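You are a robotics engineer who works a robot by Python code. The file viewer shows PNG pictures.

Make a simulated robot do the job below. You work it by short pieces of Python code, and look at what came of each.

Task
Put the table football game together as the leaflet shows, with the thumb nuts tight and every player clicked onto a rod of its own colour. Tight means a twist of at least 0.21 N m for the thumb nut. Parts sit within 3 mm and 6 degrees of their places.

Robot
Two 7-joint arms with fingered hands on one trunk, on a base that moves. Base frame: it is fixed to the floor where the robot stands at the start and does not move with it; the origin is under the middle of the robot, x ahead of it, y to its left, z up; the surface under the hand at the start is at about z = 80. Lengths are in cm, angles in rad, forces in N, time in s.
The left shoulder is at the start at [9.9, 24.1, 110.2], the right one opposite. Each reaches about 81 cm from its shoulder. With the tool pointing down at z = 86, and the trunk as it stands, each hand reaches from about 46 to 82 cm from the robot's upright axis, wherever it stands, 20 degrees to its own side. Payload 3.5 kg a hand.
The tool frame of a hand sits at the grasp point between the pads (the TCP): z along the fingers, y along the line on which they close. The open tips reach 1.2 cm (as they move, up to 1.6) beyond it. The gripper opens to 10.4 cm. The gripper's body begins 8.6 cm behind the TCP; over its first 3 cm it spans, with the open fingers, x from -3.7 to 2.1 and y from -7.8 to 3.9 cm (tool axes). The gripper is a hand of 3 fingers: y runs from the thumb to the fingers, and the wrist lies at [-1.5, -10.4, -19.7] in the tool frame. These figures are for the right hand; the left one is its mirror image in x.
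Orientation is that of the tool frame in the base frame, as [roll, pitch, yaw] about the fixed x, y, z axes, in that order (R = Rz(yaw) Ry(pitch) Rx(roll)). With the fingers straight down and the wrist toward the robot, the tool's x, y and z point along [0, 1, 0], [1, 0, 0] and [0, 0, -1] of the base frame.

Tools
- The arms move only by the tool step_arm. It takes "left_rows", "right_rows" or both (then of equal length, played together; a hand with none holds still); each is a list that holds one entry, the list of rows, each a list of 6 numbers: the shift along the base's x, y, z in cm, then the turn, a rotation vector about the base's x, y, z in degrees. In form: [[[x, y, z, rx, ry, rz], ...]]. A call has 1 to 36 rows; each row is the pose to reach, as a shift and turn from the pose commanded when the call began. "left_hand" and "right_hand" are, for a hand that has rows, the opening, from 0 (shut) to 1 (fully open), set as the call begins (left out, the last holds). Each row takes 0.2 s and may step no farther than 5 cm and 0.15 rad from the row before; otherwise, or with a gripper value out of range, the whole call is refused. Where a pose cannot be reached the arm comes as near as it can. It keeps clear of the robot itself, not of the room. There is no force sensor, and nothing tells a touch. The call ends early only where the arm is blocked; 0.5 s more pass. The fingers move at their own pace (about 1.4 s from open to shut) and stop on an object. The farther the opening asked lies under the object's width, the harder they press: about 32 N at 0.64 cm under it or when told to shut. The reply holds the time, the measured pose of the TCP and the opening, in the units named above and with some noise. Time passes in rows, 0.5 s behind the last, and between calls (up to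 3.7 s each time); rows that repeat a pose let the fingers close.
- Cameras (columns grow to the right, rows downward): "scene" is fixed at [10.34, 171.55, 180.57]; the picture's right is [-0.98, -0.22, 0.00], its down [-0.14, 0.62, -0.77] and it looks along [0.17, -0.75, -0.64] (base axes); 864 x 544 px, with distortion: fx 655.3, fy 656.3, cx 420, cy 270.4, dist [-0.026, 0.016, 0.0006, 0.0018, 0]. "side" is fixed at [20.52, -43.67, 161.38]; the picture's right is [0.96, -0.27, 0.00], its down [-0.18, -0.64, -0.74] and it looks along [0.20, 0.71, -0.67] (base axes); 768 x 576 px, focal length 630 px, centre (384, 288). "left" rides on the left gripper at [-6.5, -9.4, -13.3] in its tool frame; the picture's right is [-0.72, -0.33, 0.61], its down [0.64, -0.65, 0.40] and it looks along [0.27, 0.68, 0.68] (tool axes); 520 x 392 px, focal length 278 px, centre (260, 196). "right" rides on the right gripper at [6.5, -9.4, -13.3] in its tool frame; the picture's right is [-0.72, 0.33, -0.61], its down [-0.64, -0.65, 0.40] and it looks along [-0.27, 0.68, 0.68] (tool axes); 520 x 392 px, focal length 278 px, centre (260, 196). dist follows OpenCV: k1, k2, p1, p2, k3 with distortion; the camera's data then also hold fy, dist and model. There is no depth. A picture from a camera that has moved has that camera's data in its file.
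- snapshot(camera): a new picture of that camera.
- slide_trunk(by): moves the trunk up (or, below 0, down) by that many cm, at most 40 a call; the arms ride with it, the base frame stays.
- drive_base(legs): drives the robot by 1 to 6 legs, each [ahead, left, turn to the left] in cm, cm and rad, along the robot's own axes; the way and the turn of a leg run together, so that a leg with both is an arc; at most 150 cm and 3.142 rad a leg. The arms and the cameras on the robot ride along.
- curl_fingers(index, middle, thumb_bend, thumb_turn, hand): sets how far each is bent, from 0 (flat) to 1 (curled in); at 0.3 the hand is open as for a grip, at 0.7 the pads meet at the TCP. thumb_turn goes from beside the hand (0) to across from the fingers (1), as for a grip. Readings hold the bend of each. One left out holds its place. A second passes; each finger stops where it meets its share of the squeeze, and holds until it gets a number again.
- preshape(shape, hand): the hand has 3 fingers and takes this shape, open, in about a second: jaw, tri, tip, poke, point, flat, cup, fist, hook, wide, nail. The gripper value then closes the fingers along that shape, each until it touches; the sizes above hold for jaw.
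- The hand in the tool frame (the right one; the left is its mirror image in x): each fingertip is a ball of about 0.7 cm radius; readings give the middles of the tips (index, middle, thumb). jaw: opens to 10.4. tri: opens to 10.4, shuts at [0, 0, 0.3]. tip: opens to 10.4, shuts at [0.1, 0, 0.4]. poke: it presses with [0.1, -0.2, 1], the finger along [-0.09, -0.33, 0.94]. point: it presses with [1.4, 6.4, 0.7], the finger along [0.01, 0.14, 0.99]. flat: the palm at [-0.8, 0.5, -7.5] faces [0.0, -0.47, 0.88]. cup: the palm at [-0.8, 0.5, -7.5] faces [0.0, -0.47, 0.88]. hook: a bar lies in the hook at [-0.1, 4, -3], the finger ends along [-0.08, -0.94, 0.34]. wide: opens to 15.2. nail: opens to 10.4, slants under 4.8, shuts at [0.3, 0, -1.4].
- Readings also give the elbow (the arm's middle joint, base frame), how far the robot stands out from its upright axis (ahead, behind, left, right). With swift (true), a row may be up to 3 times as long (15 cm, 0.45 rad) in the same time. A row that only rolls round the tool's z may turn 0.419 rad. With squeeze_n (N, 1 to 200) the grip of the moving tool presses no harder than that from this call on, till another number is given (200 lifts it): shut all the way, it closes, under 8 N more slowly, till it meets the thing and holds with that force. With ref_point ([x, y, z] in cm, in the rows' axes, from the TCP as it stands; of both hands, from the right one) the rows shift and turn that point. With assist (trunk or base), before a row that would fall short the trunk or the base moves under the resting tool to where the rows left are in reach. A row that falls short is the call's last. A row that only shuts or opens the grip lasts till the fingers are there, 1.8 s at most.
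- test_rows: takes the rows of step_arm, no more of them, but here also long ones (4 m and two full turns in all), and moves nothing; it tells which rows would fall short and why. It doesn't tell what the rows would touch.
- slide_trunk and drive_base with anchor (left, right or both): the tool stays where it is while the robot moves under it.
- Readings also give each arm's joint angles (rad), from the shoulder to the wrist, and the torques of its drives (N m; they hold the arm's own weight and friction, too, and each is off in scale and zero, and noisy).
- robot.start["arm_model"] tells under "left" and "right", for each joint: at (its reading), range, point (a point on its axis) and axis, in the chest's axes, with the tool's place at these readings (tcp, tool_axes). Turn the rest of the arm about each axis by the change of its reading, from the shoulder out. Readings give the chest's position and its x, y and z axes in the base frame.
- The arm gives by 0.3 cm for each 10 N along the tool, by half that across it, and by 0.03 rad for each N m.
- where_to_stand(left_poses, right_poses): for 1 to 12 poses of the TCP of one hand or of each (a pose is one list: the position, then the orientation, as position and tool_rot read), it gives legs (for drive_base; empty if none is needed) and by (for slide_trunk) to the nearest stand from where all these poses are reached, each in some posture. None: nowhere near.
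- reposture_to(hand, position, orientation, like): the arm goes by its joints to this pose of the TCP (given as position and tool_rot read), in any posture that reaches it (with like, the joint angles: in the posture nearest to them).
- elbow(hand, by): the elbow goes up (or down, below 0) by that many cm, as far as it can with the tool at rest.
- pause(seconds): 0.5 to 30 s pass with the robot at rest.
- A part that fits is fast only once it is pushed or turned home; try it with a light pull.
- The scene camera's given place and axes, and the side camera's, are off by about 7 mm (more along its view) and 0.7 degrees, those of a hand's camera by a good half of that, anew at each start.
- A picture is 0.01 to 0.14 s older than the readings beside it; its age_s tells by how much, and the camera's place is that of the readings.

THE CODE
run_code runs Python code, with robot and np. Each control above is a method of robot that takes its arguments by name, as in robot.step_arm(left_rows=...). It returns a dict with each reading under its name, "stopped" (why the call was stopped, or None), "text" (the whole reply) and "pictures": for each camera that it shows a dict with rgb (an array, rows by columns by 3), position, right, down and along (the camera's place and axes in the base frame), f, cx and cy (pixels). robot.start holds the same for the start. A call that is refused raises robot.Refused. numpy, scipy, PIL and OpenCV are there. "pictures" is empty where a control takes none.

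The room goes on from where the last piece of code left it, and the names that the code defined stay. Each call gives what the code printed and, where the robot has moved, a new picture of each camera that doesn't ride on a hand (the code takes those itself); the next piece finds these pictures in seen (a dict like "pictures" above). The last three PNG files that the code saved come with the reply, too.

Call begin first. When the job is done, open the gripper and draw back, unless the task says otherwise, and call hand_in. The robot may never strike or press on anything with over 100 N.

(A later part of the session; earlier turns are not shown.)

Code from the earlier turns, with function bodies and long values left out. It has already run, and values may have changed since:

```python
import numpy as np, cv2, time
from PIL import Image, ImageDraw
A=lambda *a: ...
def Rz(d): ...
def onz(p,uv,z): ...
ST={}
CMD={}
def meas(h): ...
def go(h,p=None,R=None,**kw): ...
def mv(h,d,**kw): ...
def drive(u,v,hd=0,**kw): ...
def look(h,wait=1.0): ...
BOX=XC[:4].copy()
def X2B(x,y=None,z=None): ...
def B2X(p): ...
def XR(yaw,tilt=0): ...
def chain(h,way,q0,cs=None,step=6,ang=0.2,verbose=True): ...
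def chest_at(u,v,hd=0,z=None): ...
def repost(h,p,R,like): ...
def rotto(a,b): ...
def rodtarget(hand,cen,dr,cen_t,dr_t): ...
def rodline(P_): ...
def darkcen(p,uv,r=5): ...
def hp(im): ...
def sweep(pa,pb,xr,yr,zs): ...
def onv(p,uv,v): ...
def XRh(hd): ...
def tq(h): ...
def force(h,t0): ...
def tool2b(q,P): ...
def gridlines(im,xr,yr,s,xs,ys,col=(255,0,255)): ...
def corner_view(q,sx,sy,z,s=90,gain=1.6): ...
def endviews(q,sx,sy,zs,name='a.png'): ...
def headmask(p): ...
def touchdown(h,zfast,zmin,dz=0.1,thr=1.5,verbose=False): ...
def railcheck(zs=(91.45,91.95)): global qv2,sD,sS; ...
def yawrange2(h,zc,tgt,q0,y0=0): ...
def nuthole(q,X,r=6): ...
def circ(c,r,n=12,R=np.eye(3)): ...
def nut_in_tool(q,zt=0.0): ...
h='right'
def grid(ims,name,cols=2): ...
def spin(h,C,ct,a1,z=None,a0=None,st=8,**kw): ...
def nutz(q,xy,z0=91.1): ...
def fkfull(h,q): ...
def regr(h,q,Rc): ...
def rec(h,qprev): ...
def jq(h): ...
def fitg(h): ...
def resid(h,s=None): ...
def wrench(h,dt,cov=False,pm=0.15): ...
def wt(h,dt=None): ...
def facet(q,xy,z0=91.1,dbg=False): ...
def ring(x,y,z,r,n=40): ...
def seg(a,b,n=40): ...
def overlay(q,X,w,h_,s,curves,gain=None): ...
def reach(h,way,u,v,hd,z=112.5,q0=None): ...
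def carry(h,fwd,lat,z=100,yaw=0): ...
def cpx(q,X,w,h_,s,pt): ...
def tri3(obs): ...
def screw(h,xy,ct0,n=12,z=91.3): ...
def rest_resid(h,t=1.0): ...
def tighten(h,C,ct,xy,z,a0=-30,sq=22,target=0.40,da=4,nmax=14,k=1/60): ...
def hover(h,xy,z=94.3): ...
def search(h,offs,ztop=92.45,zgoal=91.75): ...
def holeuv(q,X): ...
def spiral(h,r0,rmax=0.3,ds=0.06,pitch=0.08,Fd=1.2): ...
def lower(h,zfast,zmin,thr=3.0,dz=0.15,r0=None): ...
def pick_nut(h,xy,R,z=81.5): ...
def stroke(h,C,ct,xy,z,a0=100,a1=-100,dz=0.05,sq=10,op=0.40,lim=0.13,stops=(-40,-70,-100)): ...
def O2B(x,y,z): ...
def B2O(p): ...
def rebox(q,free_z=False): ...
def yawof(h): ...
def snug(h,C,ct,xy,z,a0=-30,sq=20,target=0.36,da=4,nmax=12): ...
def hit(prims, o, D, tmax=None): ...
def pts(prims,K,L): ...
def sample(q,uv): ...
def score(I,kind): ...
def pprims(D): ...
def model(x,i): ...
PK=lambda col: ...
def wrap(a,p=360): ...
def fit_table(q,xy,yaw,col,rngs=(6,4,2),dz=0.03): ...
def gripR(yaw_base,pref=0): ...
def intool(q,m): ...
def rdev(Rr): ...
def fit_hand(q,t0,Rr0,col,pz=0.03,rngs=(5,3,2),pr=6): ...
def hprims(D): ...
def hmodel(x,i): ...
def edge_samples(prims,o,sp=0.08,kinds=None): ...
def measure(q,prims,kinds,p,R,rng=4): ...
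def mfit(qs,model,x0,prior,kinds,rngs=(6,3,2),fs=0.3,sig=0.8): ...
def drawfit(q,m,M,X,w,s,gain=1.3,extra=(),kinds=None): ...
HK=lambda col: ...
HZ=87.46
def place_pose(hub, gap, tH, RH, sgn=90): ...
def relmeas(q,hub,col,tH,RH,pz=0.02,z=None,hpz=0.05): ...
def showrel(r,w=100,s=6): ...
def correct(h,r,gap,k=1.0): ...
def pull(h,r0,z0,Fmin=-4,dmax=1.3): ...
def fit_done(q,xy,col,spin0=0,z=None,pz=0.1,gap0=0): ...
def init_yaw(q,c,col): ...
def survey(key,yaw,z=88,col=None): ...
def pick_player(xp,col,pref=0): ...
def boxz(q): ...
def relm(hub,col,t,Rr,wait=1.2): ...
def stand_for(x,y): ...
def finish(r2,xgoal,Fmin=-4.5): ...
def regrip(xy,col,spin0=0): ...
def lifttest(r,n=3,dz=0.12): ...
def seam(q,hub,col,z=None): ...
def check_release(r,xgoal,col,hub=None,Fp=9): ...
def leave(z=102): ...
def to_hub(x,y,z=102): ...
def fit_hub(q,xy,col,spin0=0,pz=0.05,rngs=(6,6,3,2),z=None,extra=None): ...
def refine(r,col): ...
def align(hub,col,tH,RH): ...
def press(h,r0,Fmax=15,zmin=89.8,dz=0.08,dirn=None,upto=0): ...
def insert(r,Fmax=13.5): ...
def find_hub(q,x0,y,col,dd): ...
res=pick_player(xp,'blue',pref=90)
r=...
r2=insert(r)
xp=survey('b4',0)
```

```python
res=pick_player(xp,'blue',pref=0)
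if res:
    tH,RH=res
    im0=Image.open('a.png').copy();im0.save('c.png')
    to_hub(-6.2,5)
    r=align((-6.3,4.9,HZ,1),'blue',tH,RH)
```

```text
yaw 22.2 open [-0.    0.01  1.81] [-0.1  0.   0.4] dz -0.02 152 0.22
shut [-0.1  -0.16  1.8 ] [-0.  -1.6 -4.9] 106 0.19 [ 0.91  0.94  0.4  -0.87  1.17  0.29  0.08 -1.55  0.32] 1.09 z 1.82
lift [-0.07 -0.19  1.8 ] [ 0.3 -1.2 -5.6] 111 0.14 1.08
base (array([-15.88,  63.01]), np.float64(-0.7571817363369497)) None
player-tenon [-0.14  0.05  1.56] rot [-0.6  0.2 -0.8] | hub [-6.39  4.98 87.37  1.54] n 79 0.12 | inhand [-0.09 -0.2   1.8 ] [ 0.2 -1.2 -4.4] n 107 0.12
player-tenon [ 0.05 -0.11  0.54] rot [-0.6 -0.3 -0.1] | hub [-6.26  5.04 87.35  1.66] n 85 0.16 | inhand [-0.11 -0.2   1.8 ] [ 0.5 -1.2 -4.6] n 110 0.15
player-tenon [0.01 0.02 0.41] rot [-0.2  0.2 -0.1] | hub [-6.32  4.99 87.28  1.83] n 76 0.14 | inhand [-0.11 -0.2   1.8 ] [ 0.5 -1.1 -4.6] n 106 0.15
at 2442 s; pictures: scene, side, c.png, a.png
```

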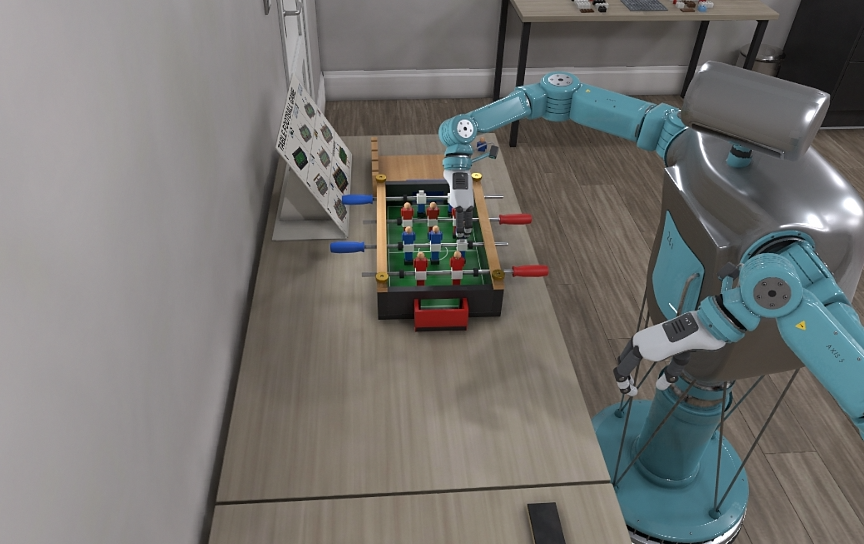

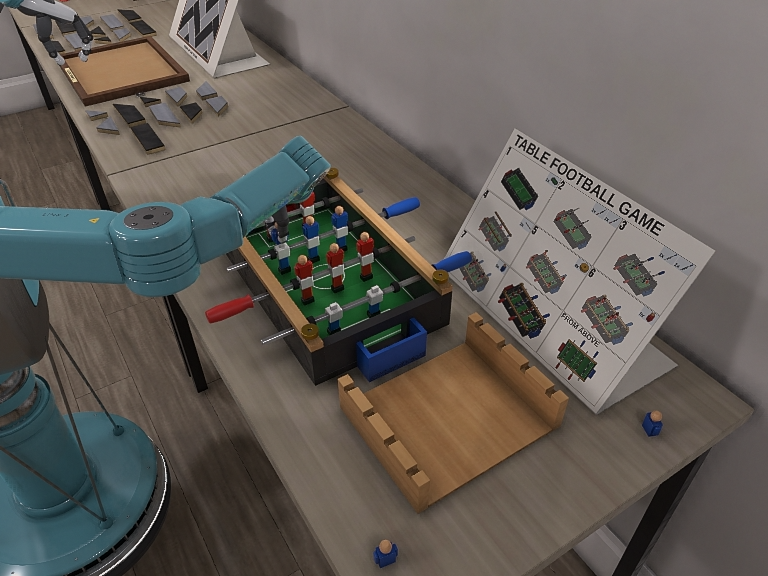

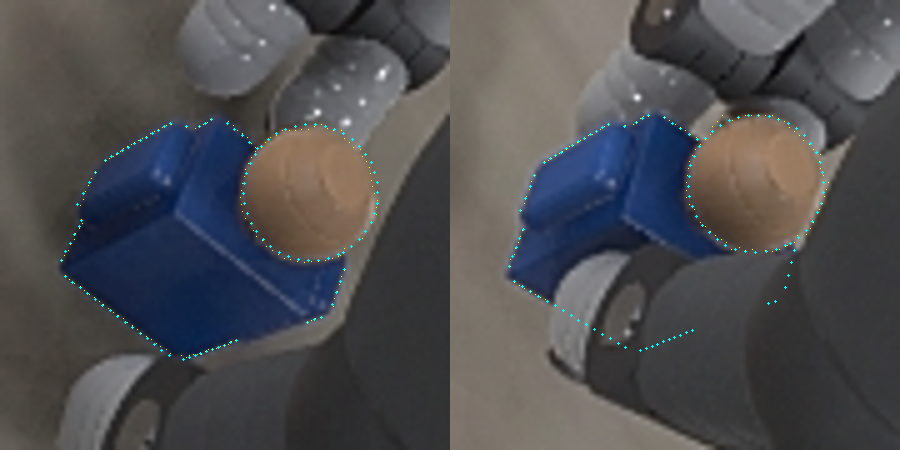

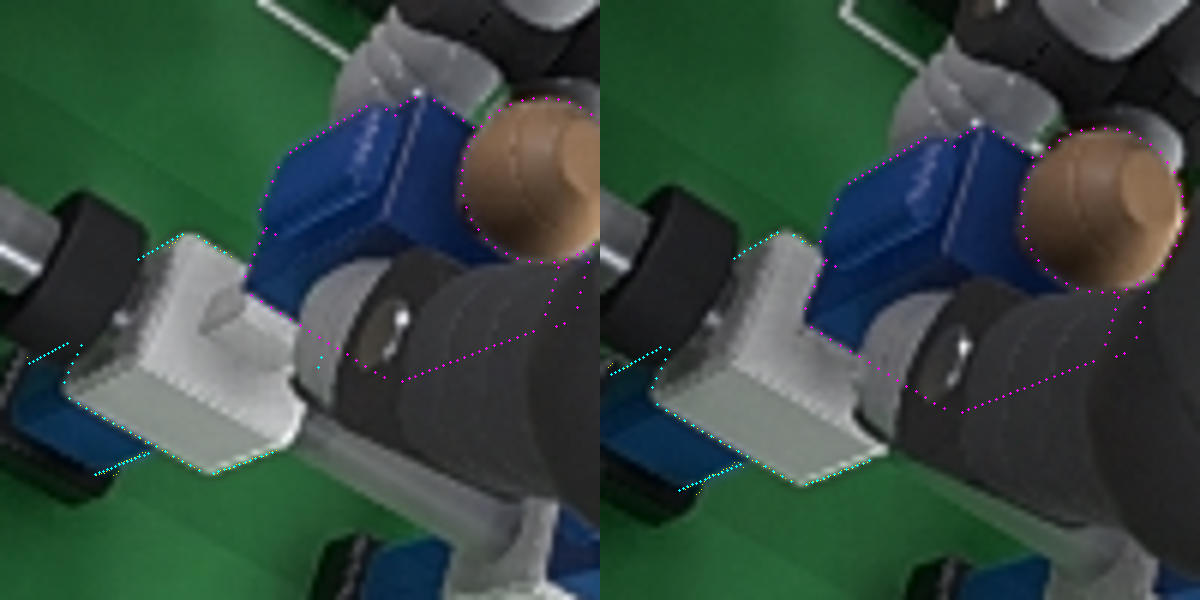

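```python
r2=insert(r)
if r2['ok']: x=check_release(r2,-6.18,'blue')
```

```text
91.04/91.16: -0.6,0.0,0.2 | 90.92/91.00: 0.2,0.5,-0.4 | 90.80/90.88: -0.4,0.2,0.1 | 90.68/90.66: -0.6,-0.4,0.3 | 90.56/90.66: -0.7,-0.2,0.2 | 90.44/90.53: -0.7,0.1,0.2 | 90.32/90.40: -0.4,-0.0,0.3 | 90.20/90.36: -1.1,0.2,0.2 | 90.08/90.29: -0.9,0.4,2.2 | 89.96/90.30: -0.5,-0.2,3.8 | 89.84/90.26: -1.0,-1.4,7.5 | 89.72/90.25: -1.4,0.1,8.1 | 89.60/90.18: -1.6,-1.4,10.5 | 89.48/90.16: -1.9,-0.7,11.8 | 89.36/90.15: -2.2,-1.0,13.6
player-tenon [ 0.03  0.04 -0.95] rot [-0.5 -0.2 -1. ] | hub [-6.13  5.01 87.26  1.33] n 68 0.13 | inhand [-0.13 -0.12  1.79] [ 1.6 -1.3 -3.8] n 108 0.2
pull 0.08: -0.7 | 0.29: -0.8 | 0.19: -3.4  seam before 0.08 pulled 0.2 178 0.14
90.01/90.27: -0.3,-1.0,6.5 | 89.81/90.23: -0.4,-1.4,9.2
  dx 0.04 spin 0.9 seam 0.08
done: x,y,z,spin,gap [-6.22  5.   87.47 -6.74  0.08] 214 0.16
at 2465 s; pictures: scene, side, b.png, a.png
```

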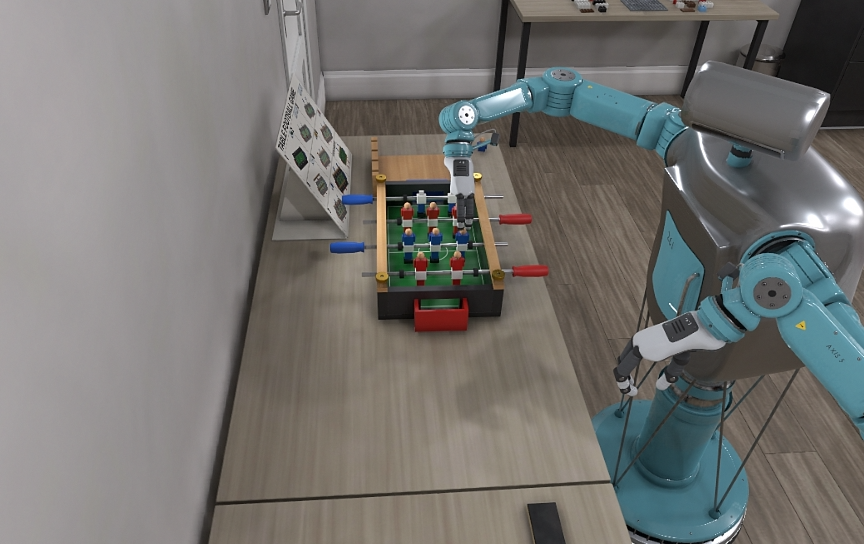

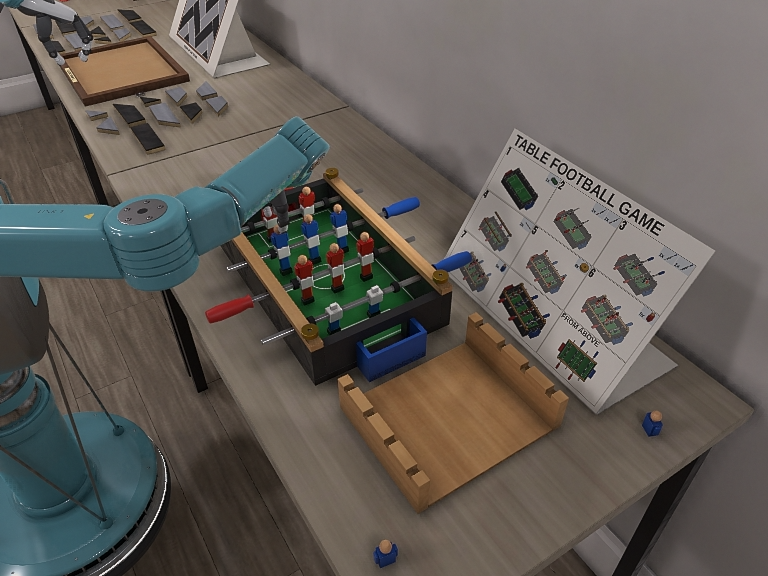

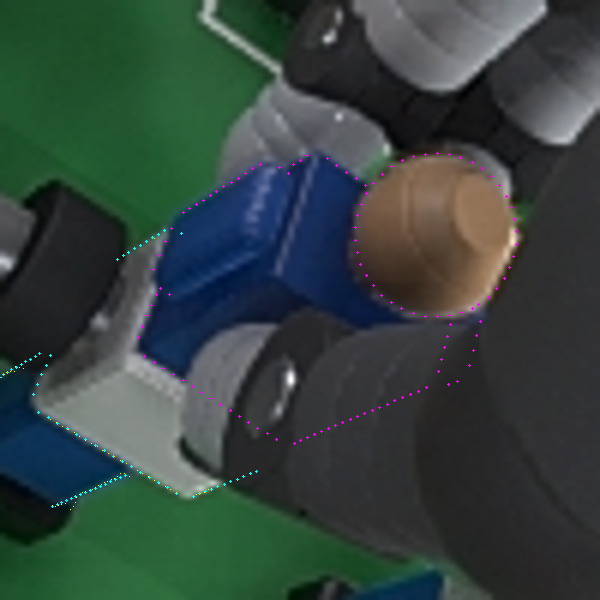

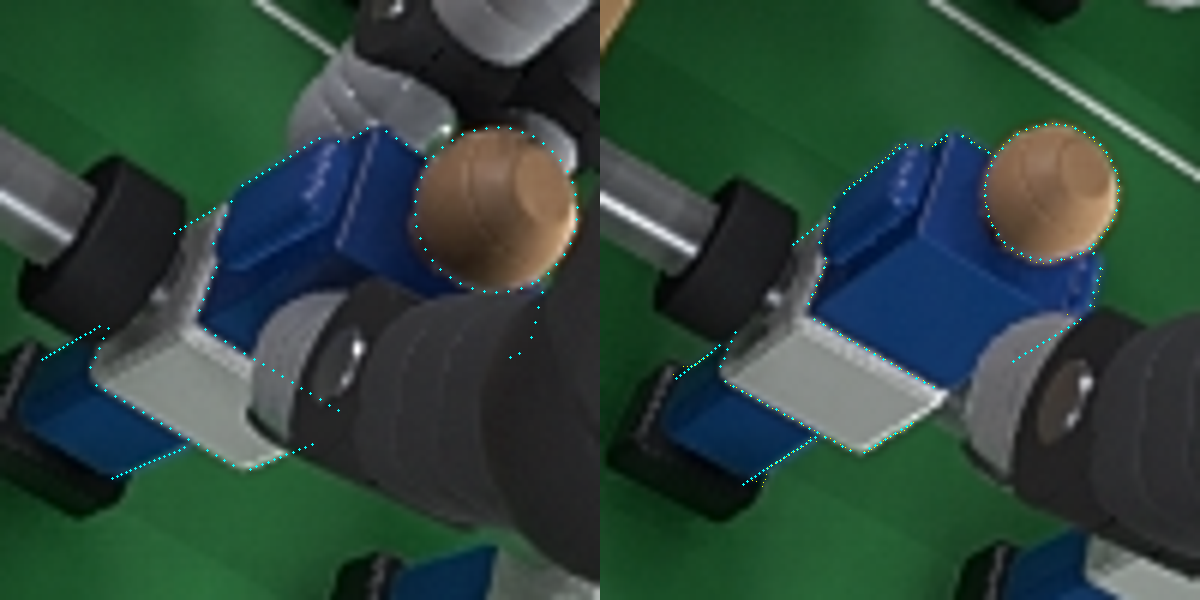

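```python
def meas_done(xy,col,sp,wait=1.0):
    q=look(h,wait);dd=boxz(q);x,inf,m,kinds=fit_done(q,xy,col,sp,z=HZ+dd[2]);return x,dd,inf,m,kinds,q
x,dd,inf,m,kinds,q=meas_done(x[:2],'blue',x[3],8);print(x,inf['n'])
def nudge(x,col,goal=0.0):
    # open hand round the player; push with the fingers (+y side) or the thumb (-y side)
    sg=-1 if x[3]<goal else 1
    R=XR(90);P=X2B(x[0],x[1]-np.sin(np.radians(x[3]))*3.2,HZ+3.2+0.35)
    go(h,A(P[0],P[1],CMD[h][0][2]),R,quiet=True,g=0.38);go(h,P,R,step=1,quiet=True)
    mv(h,Rz(BOX[3])@A(0,sg*0.7,0),step=0.4,quiet=True);moved=0.7
    for i in range(16):
        x,dd,inf,m,kinds,q=meas_done(x[:2],col,x[3],0.5);print(round(moved,2),x-np.r_[dd,0,0],inf['n'])
        if sg*(x[3]-goal)<0.8 or moved>2: break
        st=0.12 if abs(x[3]-goal)>2.5 else 0.07
        mv(h,Rz(BOX[3])@A(0,sg*st,0),quiet=True);moved+=st
    mv(h,Rz(BOX[3])@A(0,-sg*0.9,0),step=0.4,quiet=True)
    mv(h,(0,0,4.0),step=1,quiet=True)
    x,dd,inf,m,kinds,q=meas_done(x[:2],col,x[3],1.2);print('after',x-np.r_[dd,0,0],inf['n'])
    grid([drawfit(q,m,inf['Ms'][0],m[1]+A(0,0,1.5),100,6,1.1,kinds=kinds)],'a.png',1);return x
x=nudge(x,'blue')
```

```text
[-6.4   4.96 87.37 -6.75  0.08] 215
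0.7 [-6.21  5.02 87.46 -6.6   0.07] 229
0.82 [-6.21  5.01 87.46 -6.72  0.06] 229
0.94 [-6.2   5.03 87.44 -6.7   0.06] 228
1.06 [-6.21  5.02 87.46 -5.92  0.07] 222
1.18 [-6.2   4.99 87.47 -4.45  0.07] 226
1.3 [-6.23  4.97 87.5  -2.45  0.08] 224
1.37 [-6.21  4.98 87.46 -1.09  0.07] 215
1.44 [-6.2   4.98 87.44 -1.19  0.07] 218
1.51 [-6.23  4.94 87.48  2.14  0.09] 219
after [-6.21  4.92 87.48  1.99  0.11] 208
at 2488 s; pictures: scene, side, a.png
```

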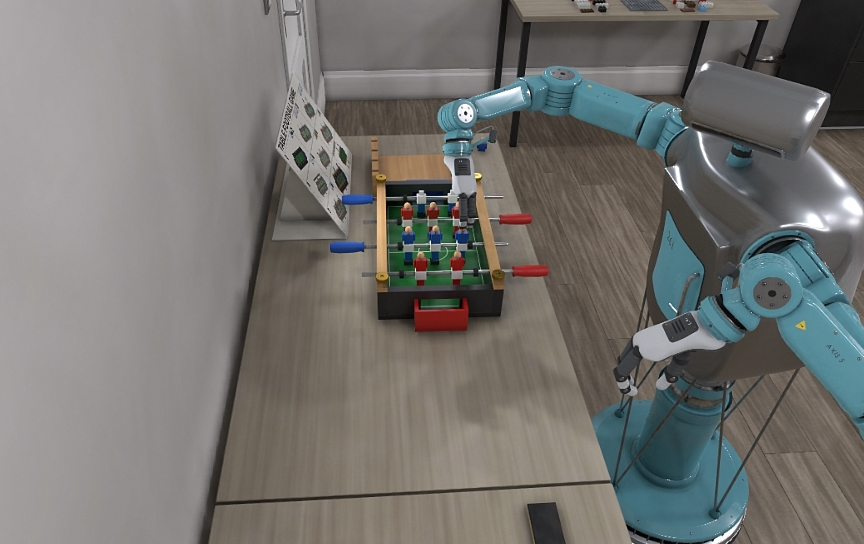

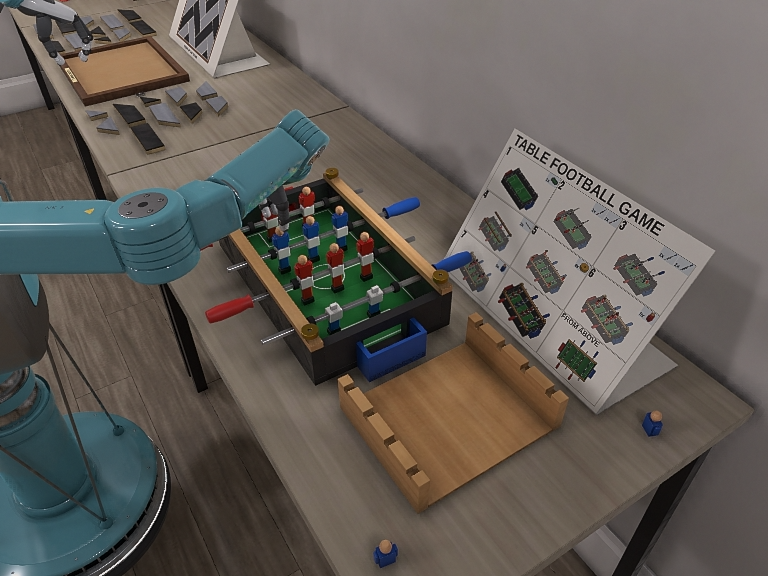

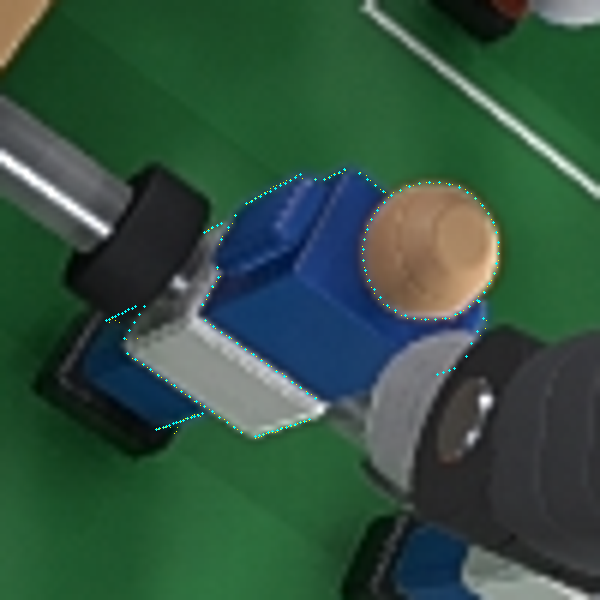

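```python
mv(h,(0,0,4),quiet=True)
go(h,X2B(0,-12,99),XR(85),quiet=True)
q=look(h,1.2);dd=boxz(q);print(dd)
ims=[]
for x0 in(-6.1,1.9):
    x,inf,m=find_hub(q,x0,-15,'blue',dd);print(x-np.r_[dd,0],inf['n'],inf['res']);ims.append(drawfit(q,m,inf['Ms'][0],m[1],70,6,1,kinds=HK('blue')))
grid(ims,'b.png')
leave(z=104)
drive(-8,0,0);drive(-2.5,-12,30)
xp=survey('b3',10)
```

```text
[-0.07 -0.15 -0.02]
[ -5.84 -14.97  87.45   4.43] 109 0.1639234162889048
[  2.15 -14.95  87.47   4.73] 87 0.11015401980681361
base (array([-8.4 ,  1.37]), np.float64(-0.4134070592584571)) None
base (array([ -2.68, -11.98]), np.float64(29.609581405596682)) None
b3 iou 0.8 [ 26.31 -56.45] normal yaw (box) -22.1 -0.0035393254204211027 175 0.26
at 2509 s; pictures: scene, side, b.png, a.png
```

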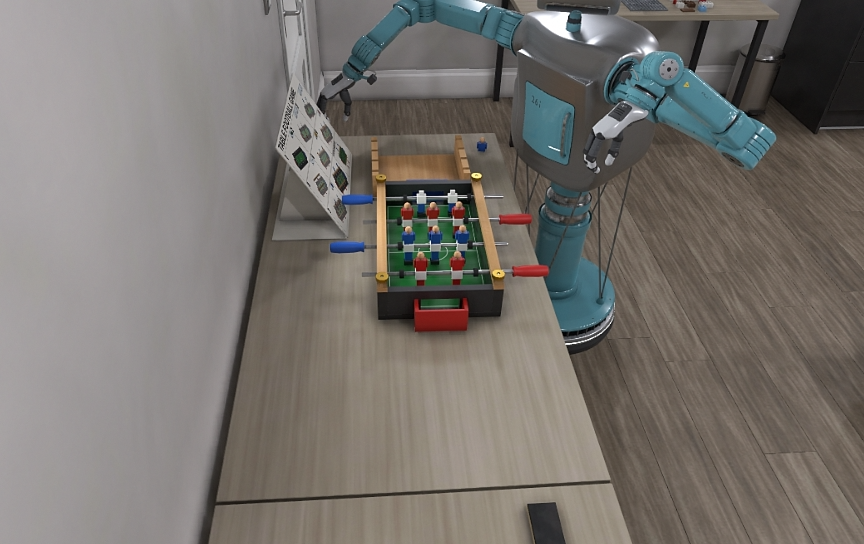

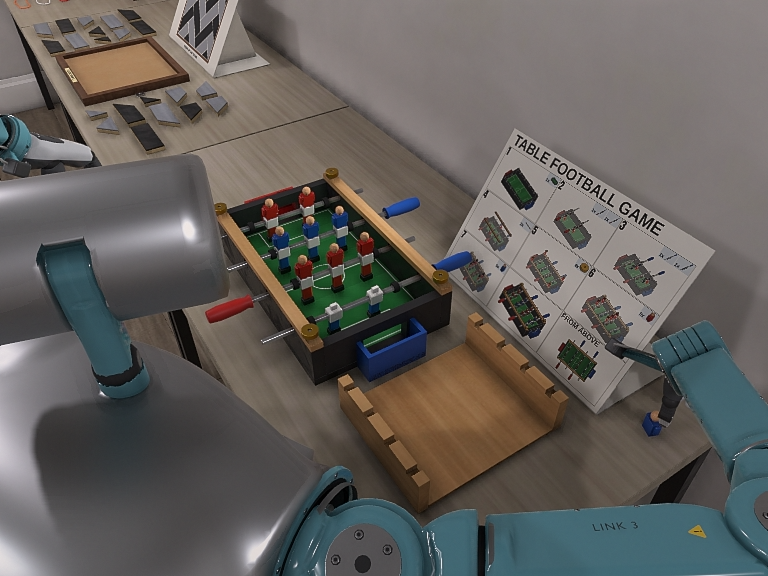

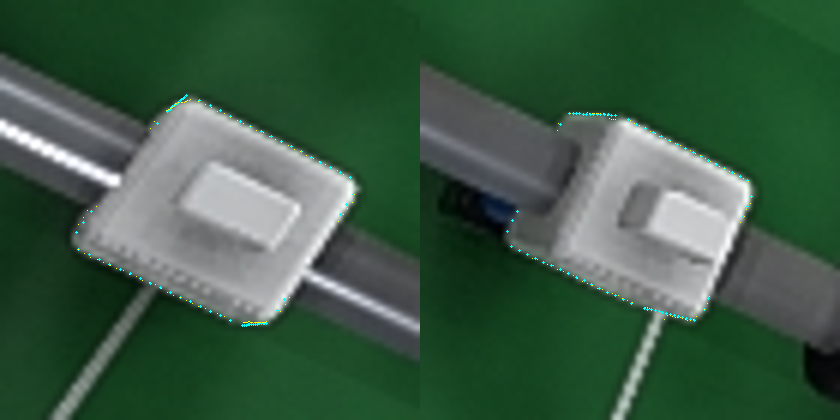

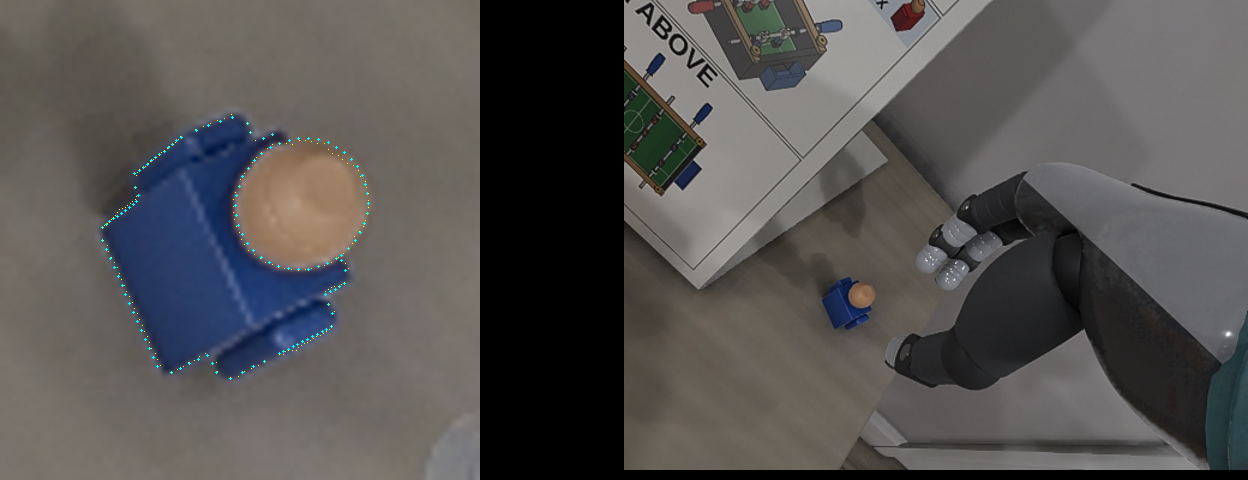

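```python
q=look(h,0.5);k=B2X(onz(q,(63,240),80.1));k2=B2X(onz(q,(219,134),80.2));print(k,k2)
assert k[1]>-50.6
res=pick_player(xp,'blue',pref=0)
if res:
    tH,RH=res
    im0=Image.open('a.png').copy();im0.save('c.png')
    go(h,X2B(23,-59,96),None,step=2,quiet=True)
    go(h,X2B(12,-59,102),None,step=2,quiet=True)
    carry(h,52,-21,z=102)
    print(B2X(meas(h)[0]))
    drive(-9,0,0)
    u,v=stand_for(2.1,-15);drive(u,v,0)
    r=align((2.05,-15.05,HZ,4.5),'blue',tH,RH)
```

```text
[ 21.5 -50.   80.1] [ 40.49 -49.98  80.2 ]
yaw -22.1 open [-0.08 -0.09  1.85] [-0.2 -0.1  0.4] dz -0.02 143 0.29
shut [-0.02  0.12  1.84] [ 0.7 -0.3  4.7] 95 0.24 [ 0.95  1.39  0.44 -0.83  1.25  0.43  0.12 -1.27  0.27] 1.05 z 1.77
lift [-0.08  0.11  1.83] [ 0.7 -0.3  5.1] 112 0.15 1.16
[  7.46 -41.2  102.01]
base (array([-8.95, -0.09]), np.float64(0.6752127514901076)) None
base (array([-8.66, 41.8 ]), np.float64(-0.2415197207192108)) None
player-tenon [-0.12  0.31  1.15] rot [-2.2  0.5 -0.5] | hub [  1.96 -15.13  87.5    7.03] n 97 0.09 | inhand [-0.05  0.08  1.84] [0.2 0.1 5.5] n 109 0.15
player-tenon [ 0.04 -0.03  0.36] rot [-0.6 -0.2  0.2] | hub [  1.99 -15.07  87.58   7.49] n 90 0.1 | inhand [-0.06  0.08  1.84] [ 0.2 -0.1  5.4] n 110 0.17
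at 2539 s; pictures: scene, side, c.png, a.png
```

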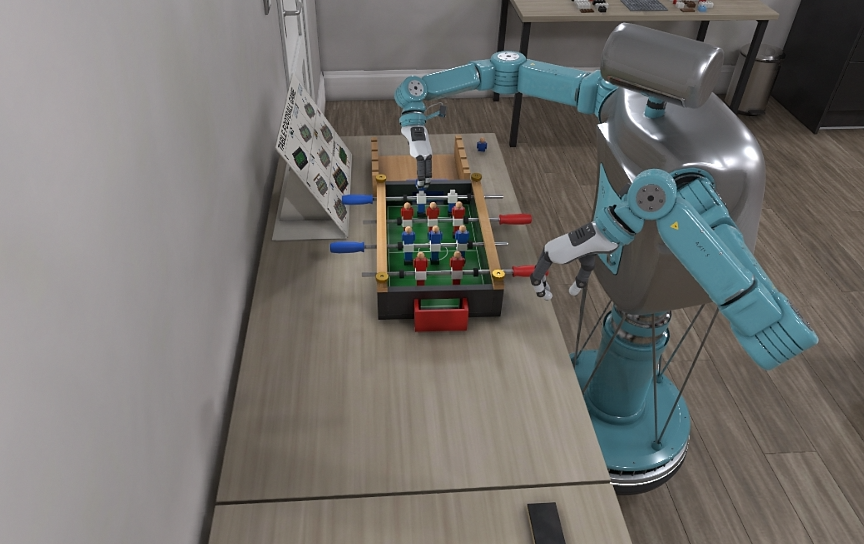

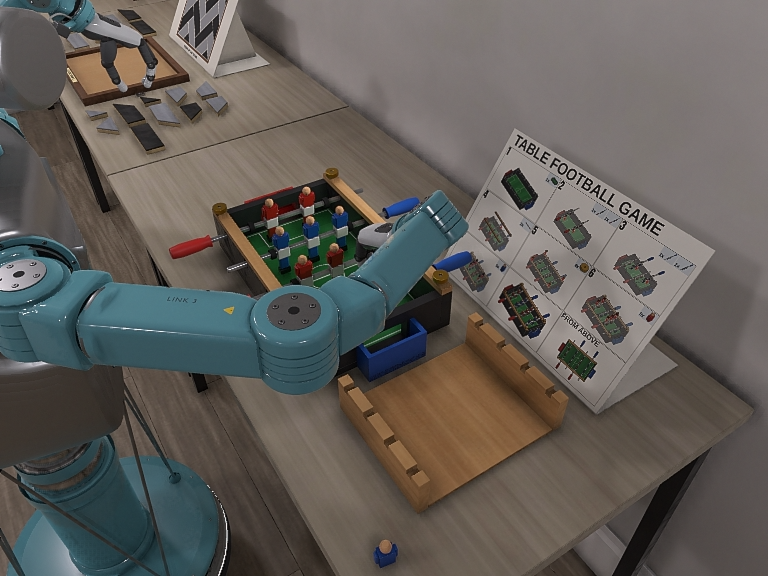

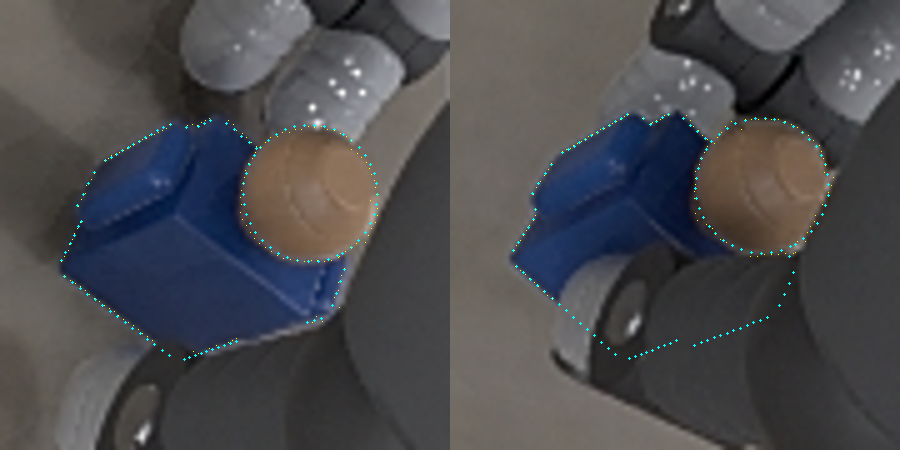

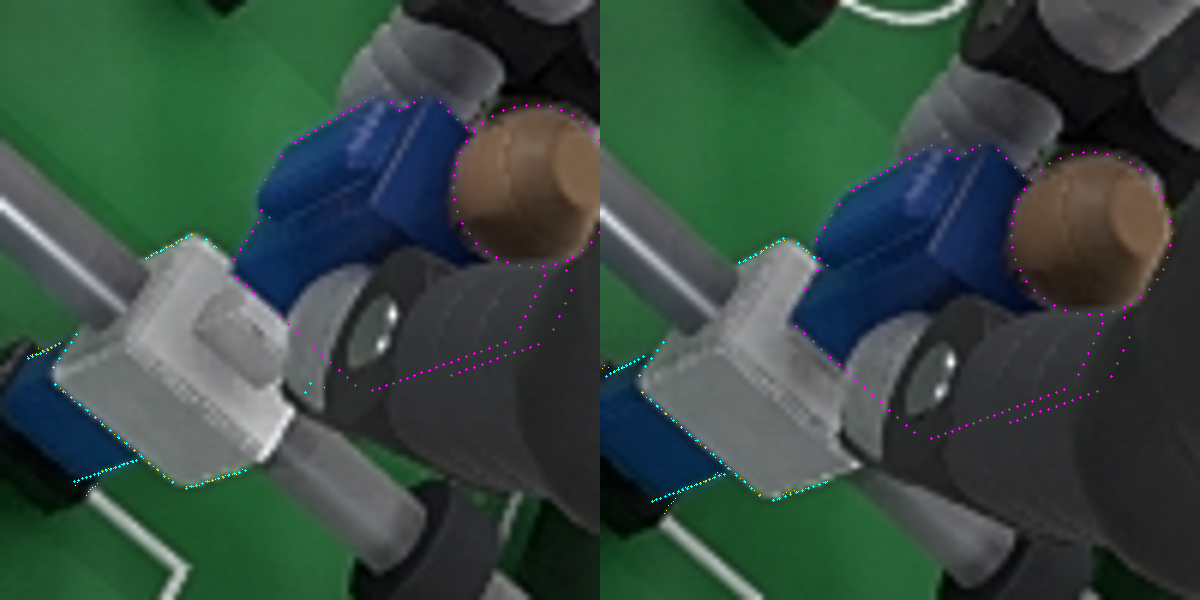

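```python
r2=insert(r)
if r2['ok']: x=check_release(r2,2.3,'blue')
```

```text
91.54/91.44: 0.7,-0.2,-0.2 | 91.42/91.41: -0.4,0.0,0.2 | 91.31/91.21: -0.6,-0.1,0.2 | 91.19/91.29: -0.8,-0.1,0.1 | 91.07/91.05: -0.6,0.2,0.7 | 90.95/90.96: 0.1,-0.5,2.6 | 90.83/90.93: 0.0,-0.3,3.8 | 90.71/90.69: 0.0,-0.5,0.7 | 90.59/90.62: -0.2,0.1,0.4 | 90.47/90.47: -0.4,0.2,0.8 | 90.35/90.38: 1.0,0.1,0.5 | 90.23/90.23: 0.6,0.4,-0.0 | 90.11/90.24: -0.0,0.9,1.5 | 89.99/90.21: -0.6,0.4,3.7 | 89.87/90.20: -0.9,-0.2,5.2 | 89.75/90.18: -1.5,-0.5,7.2 | 89.63/90.17: -1.9,-0.9,8.8 | 89.51/90.15: -3.3,-0.8,10.2 | 89.39/90.13: -2.1,-1.4,11.8 | 89.27/90.09: -4.1,-1.6,13.2 | 89.15/89.92: -2.0,-1.9,14.2
player-tenon [ 0.15  0.34 -1.45] rot [-1.4  0.4  0.8] | hub [  1.91 -15.16  87.51   9.13] n 67 0.11 | inhand [-0.07  0.3   1.84] [0.1 1.  4.7] n 93 0.27
pull -0.06: -1.7 | 0.07: -1.5 | 0.12: -2.7  seam before 0.05 pulled 0.19 188 0.2
89.78/89.97: -2.1,-0.3,6.0 | 89.58/90.11: -1.9,-0.9,8.2 | 89.38/90.07: -2.0,0.5,11.1
  dx 0.14 spin 6.8 seam 0.04
  dx 0.07 spin 2.1 seam 0.04
  dx 0.02 spin -0.3 seam 0.04
done: x,y,z,spin,gap [  2.29 -14.91  87.42  -1.35   0.08] 202 0.13
at 2568 s; pictures: scene, side, b.png, a.png
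```

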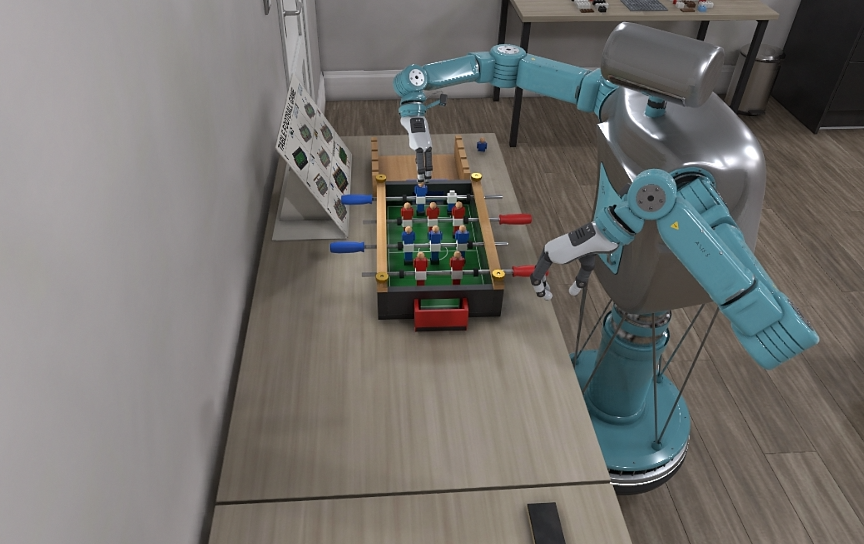

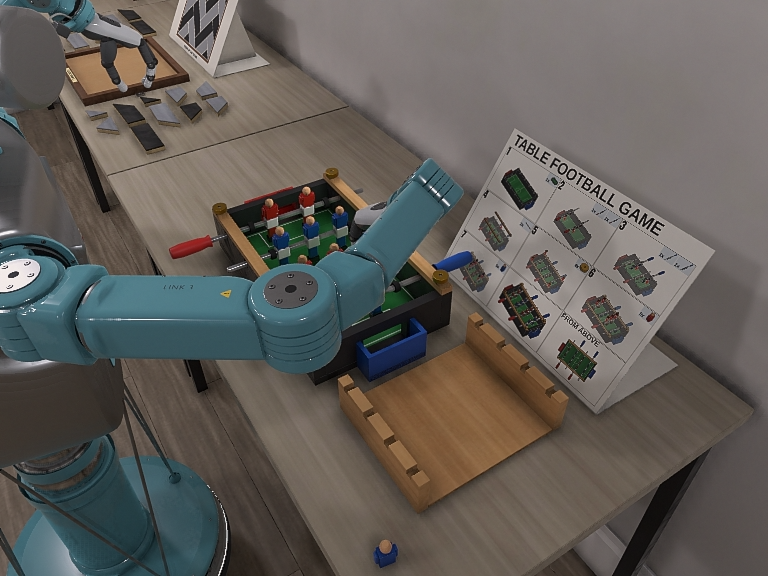

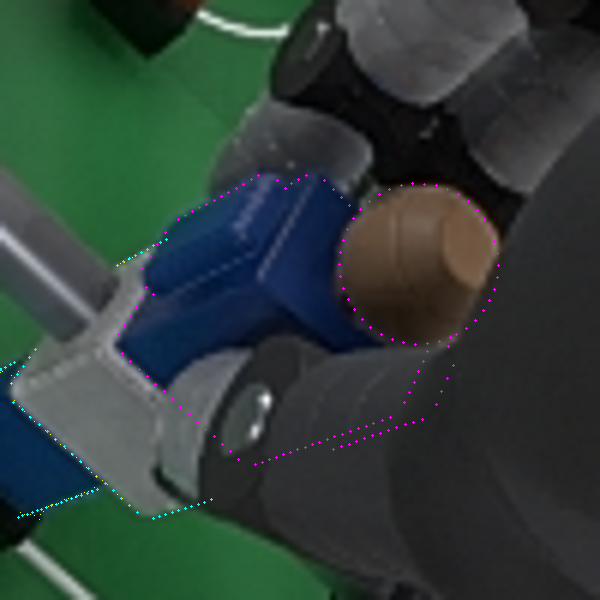

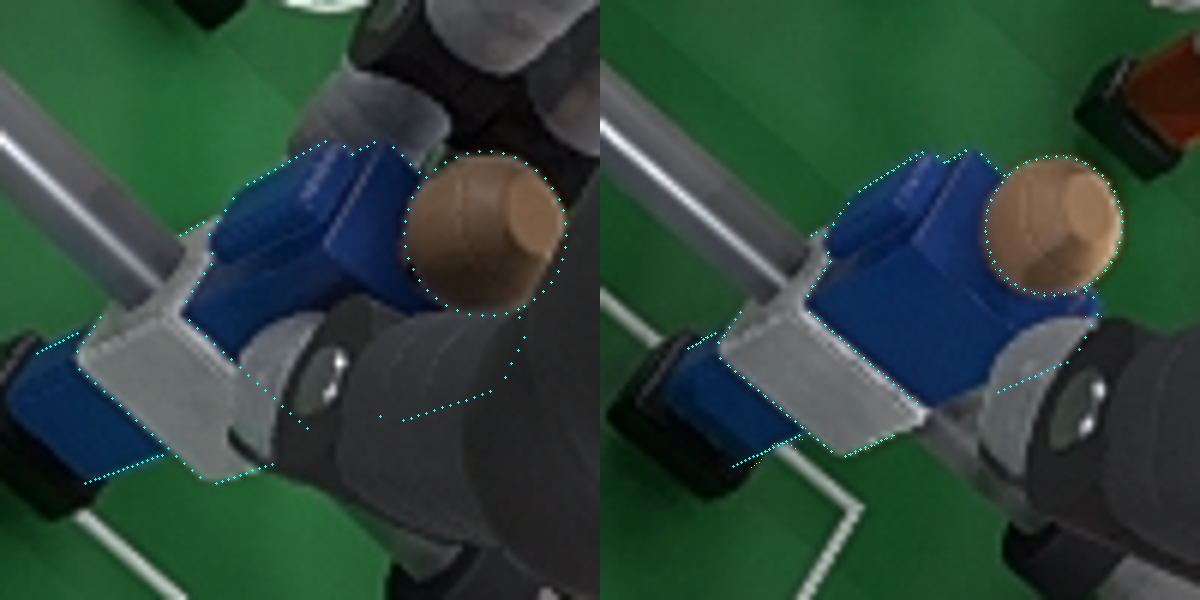

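```python
leave()
drive(-27,6,0)
xp=survey('b5',0)
```

```text
base (array([-26.66,   6.57]), np.float64(-0.4134070592584571)) None
b5 iou 0.82 [-18.44 -52.48] normal yaw (box) 80.8 -0.0020473659386002377 166 0.15
at 2581 s; pictures: scene, side, a.png
```

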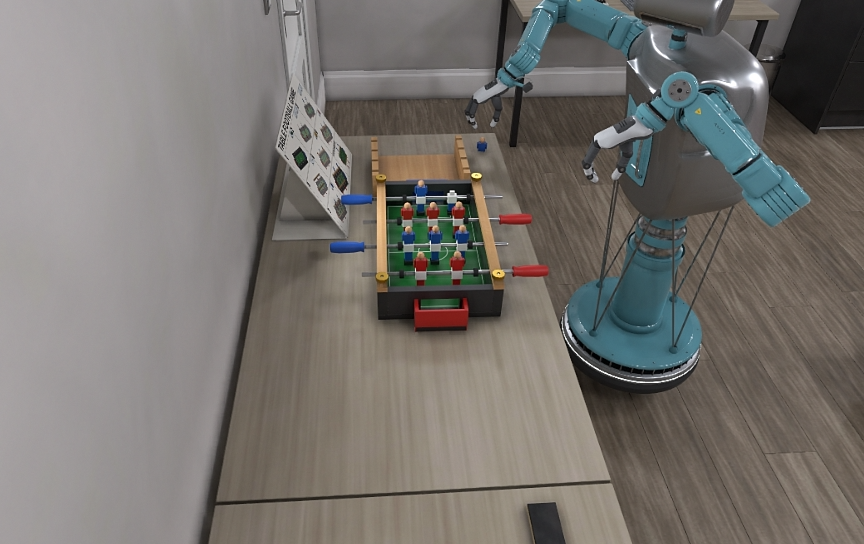

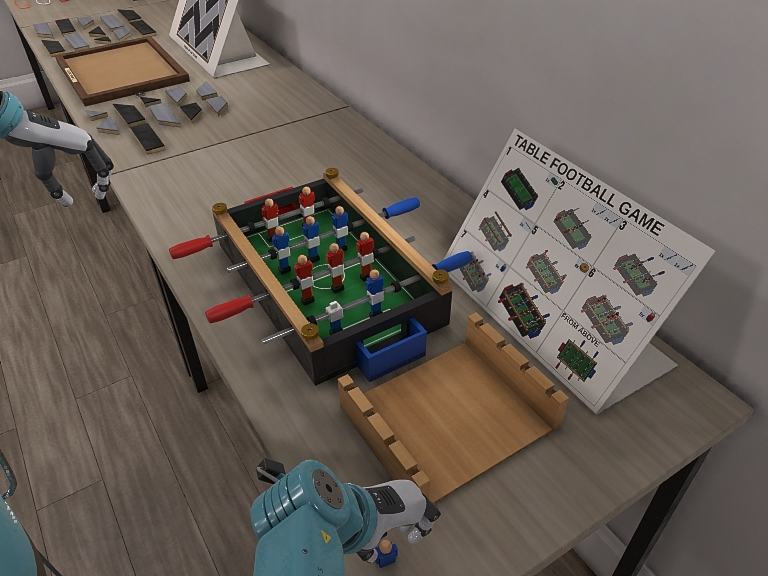

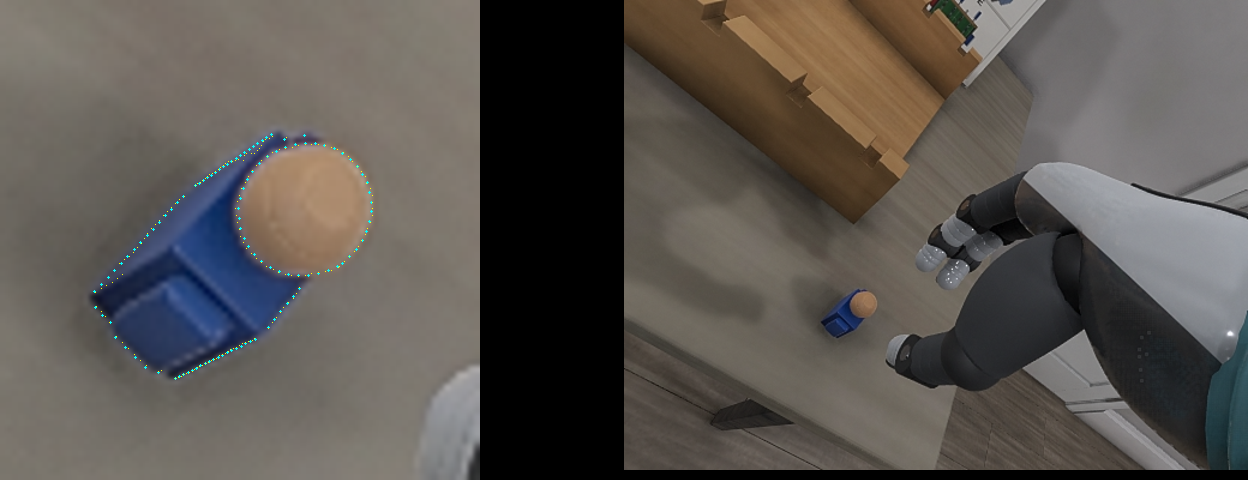

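```python
res=pick_player(xp,'blue',pref=70)
if res:
    tH,RH=res
    im0=Image.open('a.png').copy();im0.save('c.png')
    to_hub(-5.2,-15)
    r=align((-5.8,-15.0,HZ,-1),'blue',tH,RH)
```

```text
yaw 80.6 open [-0.14  0.06  1.84] [ 0.2 -0.2  1.2] dz -0.01 131 0.22
shut [-0.12 -0.1   1.84] [ 0.3 -0.5  1.6] 100 0.18 [ 0.85  1.12  0.43 -0.97  1.02  0.38  0.03 -1.5   0.33] 1.05 z 1.82
lift [-0.13 -0.12  1.84] [ 1.4 -0.2  1.8] 100 0.18 1.05
base (array([-16.06,  43.37]), np.float64(-0.4707028387715404)) None
player-tenon [0.02 0.05 1.51] rot [-1.2 -0.9  1.5] | hub [ -5.75 -15.02  87.47  -1.22] n 99 0.11 | inhand [-0.12 -0.14  1.84] [ 3.  -1.   0.1] n 104 0.16
player-tenon [-0.11  0.    0.45] rot [ 0.2  1.4 -0.2] | hub [ -5.78 -15.03  87.41  -1.15] n 84 0.12 | inhand [-0.07 -0.11  1.85] [2.5 0.2 0.4] n 108 0.16
player-tenon [ 0.09 -0.01  0.45] rot [ 1.1 -1.  -0.3] | hub [ -5.79 -14.97  87.5   -0.75] n 59 0.15 | inhand [-0.09 -0.12  1.85] [ 1.2 -0.7  0.9] n 104 0.14
player-tenon [-0.05 -0.08  0.42] rot [ 0.2 -0.4 -0.3] | hub [ -5.76 -14.93  87.39  -1.14] n 84 0.08 | inhand [-0.1  -0.12  1.85] [ 1.2 -0.9  0.9] n 108 0.12
player-tenon [0.02 0.02 0.43] rot [0.2 0.3 0.3] | hub [ -5.78 -15.02  87.44  -1.19] n 90 0.11 | inhand [-0.09 -0.12  1.86] [ 1.2 -0.8  0.8] n 106 0.14
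at 2617 s; pictures: scene, side, c.png, a.png
```

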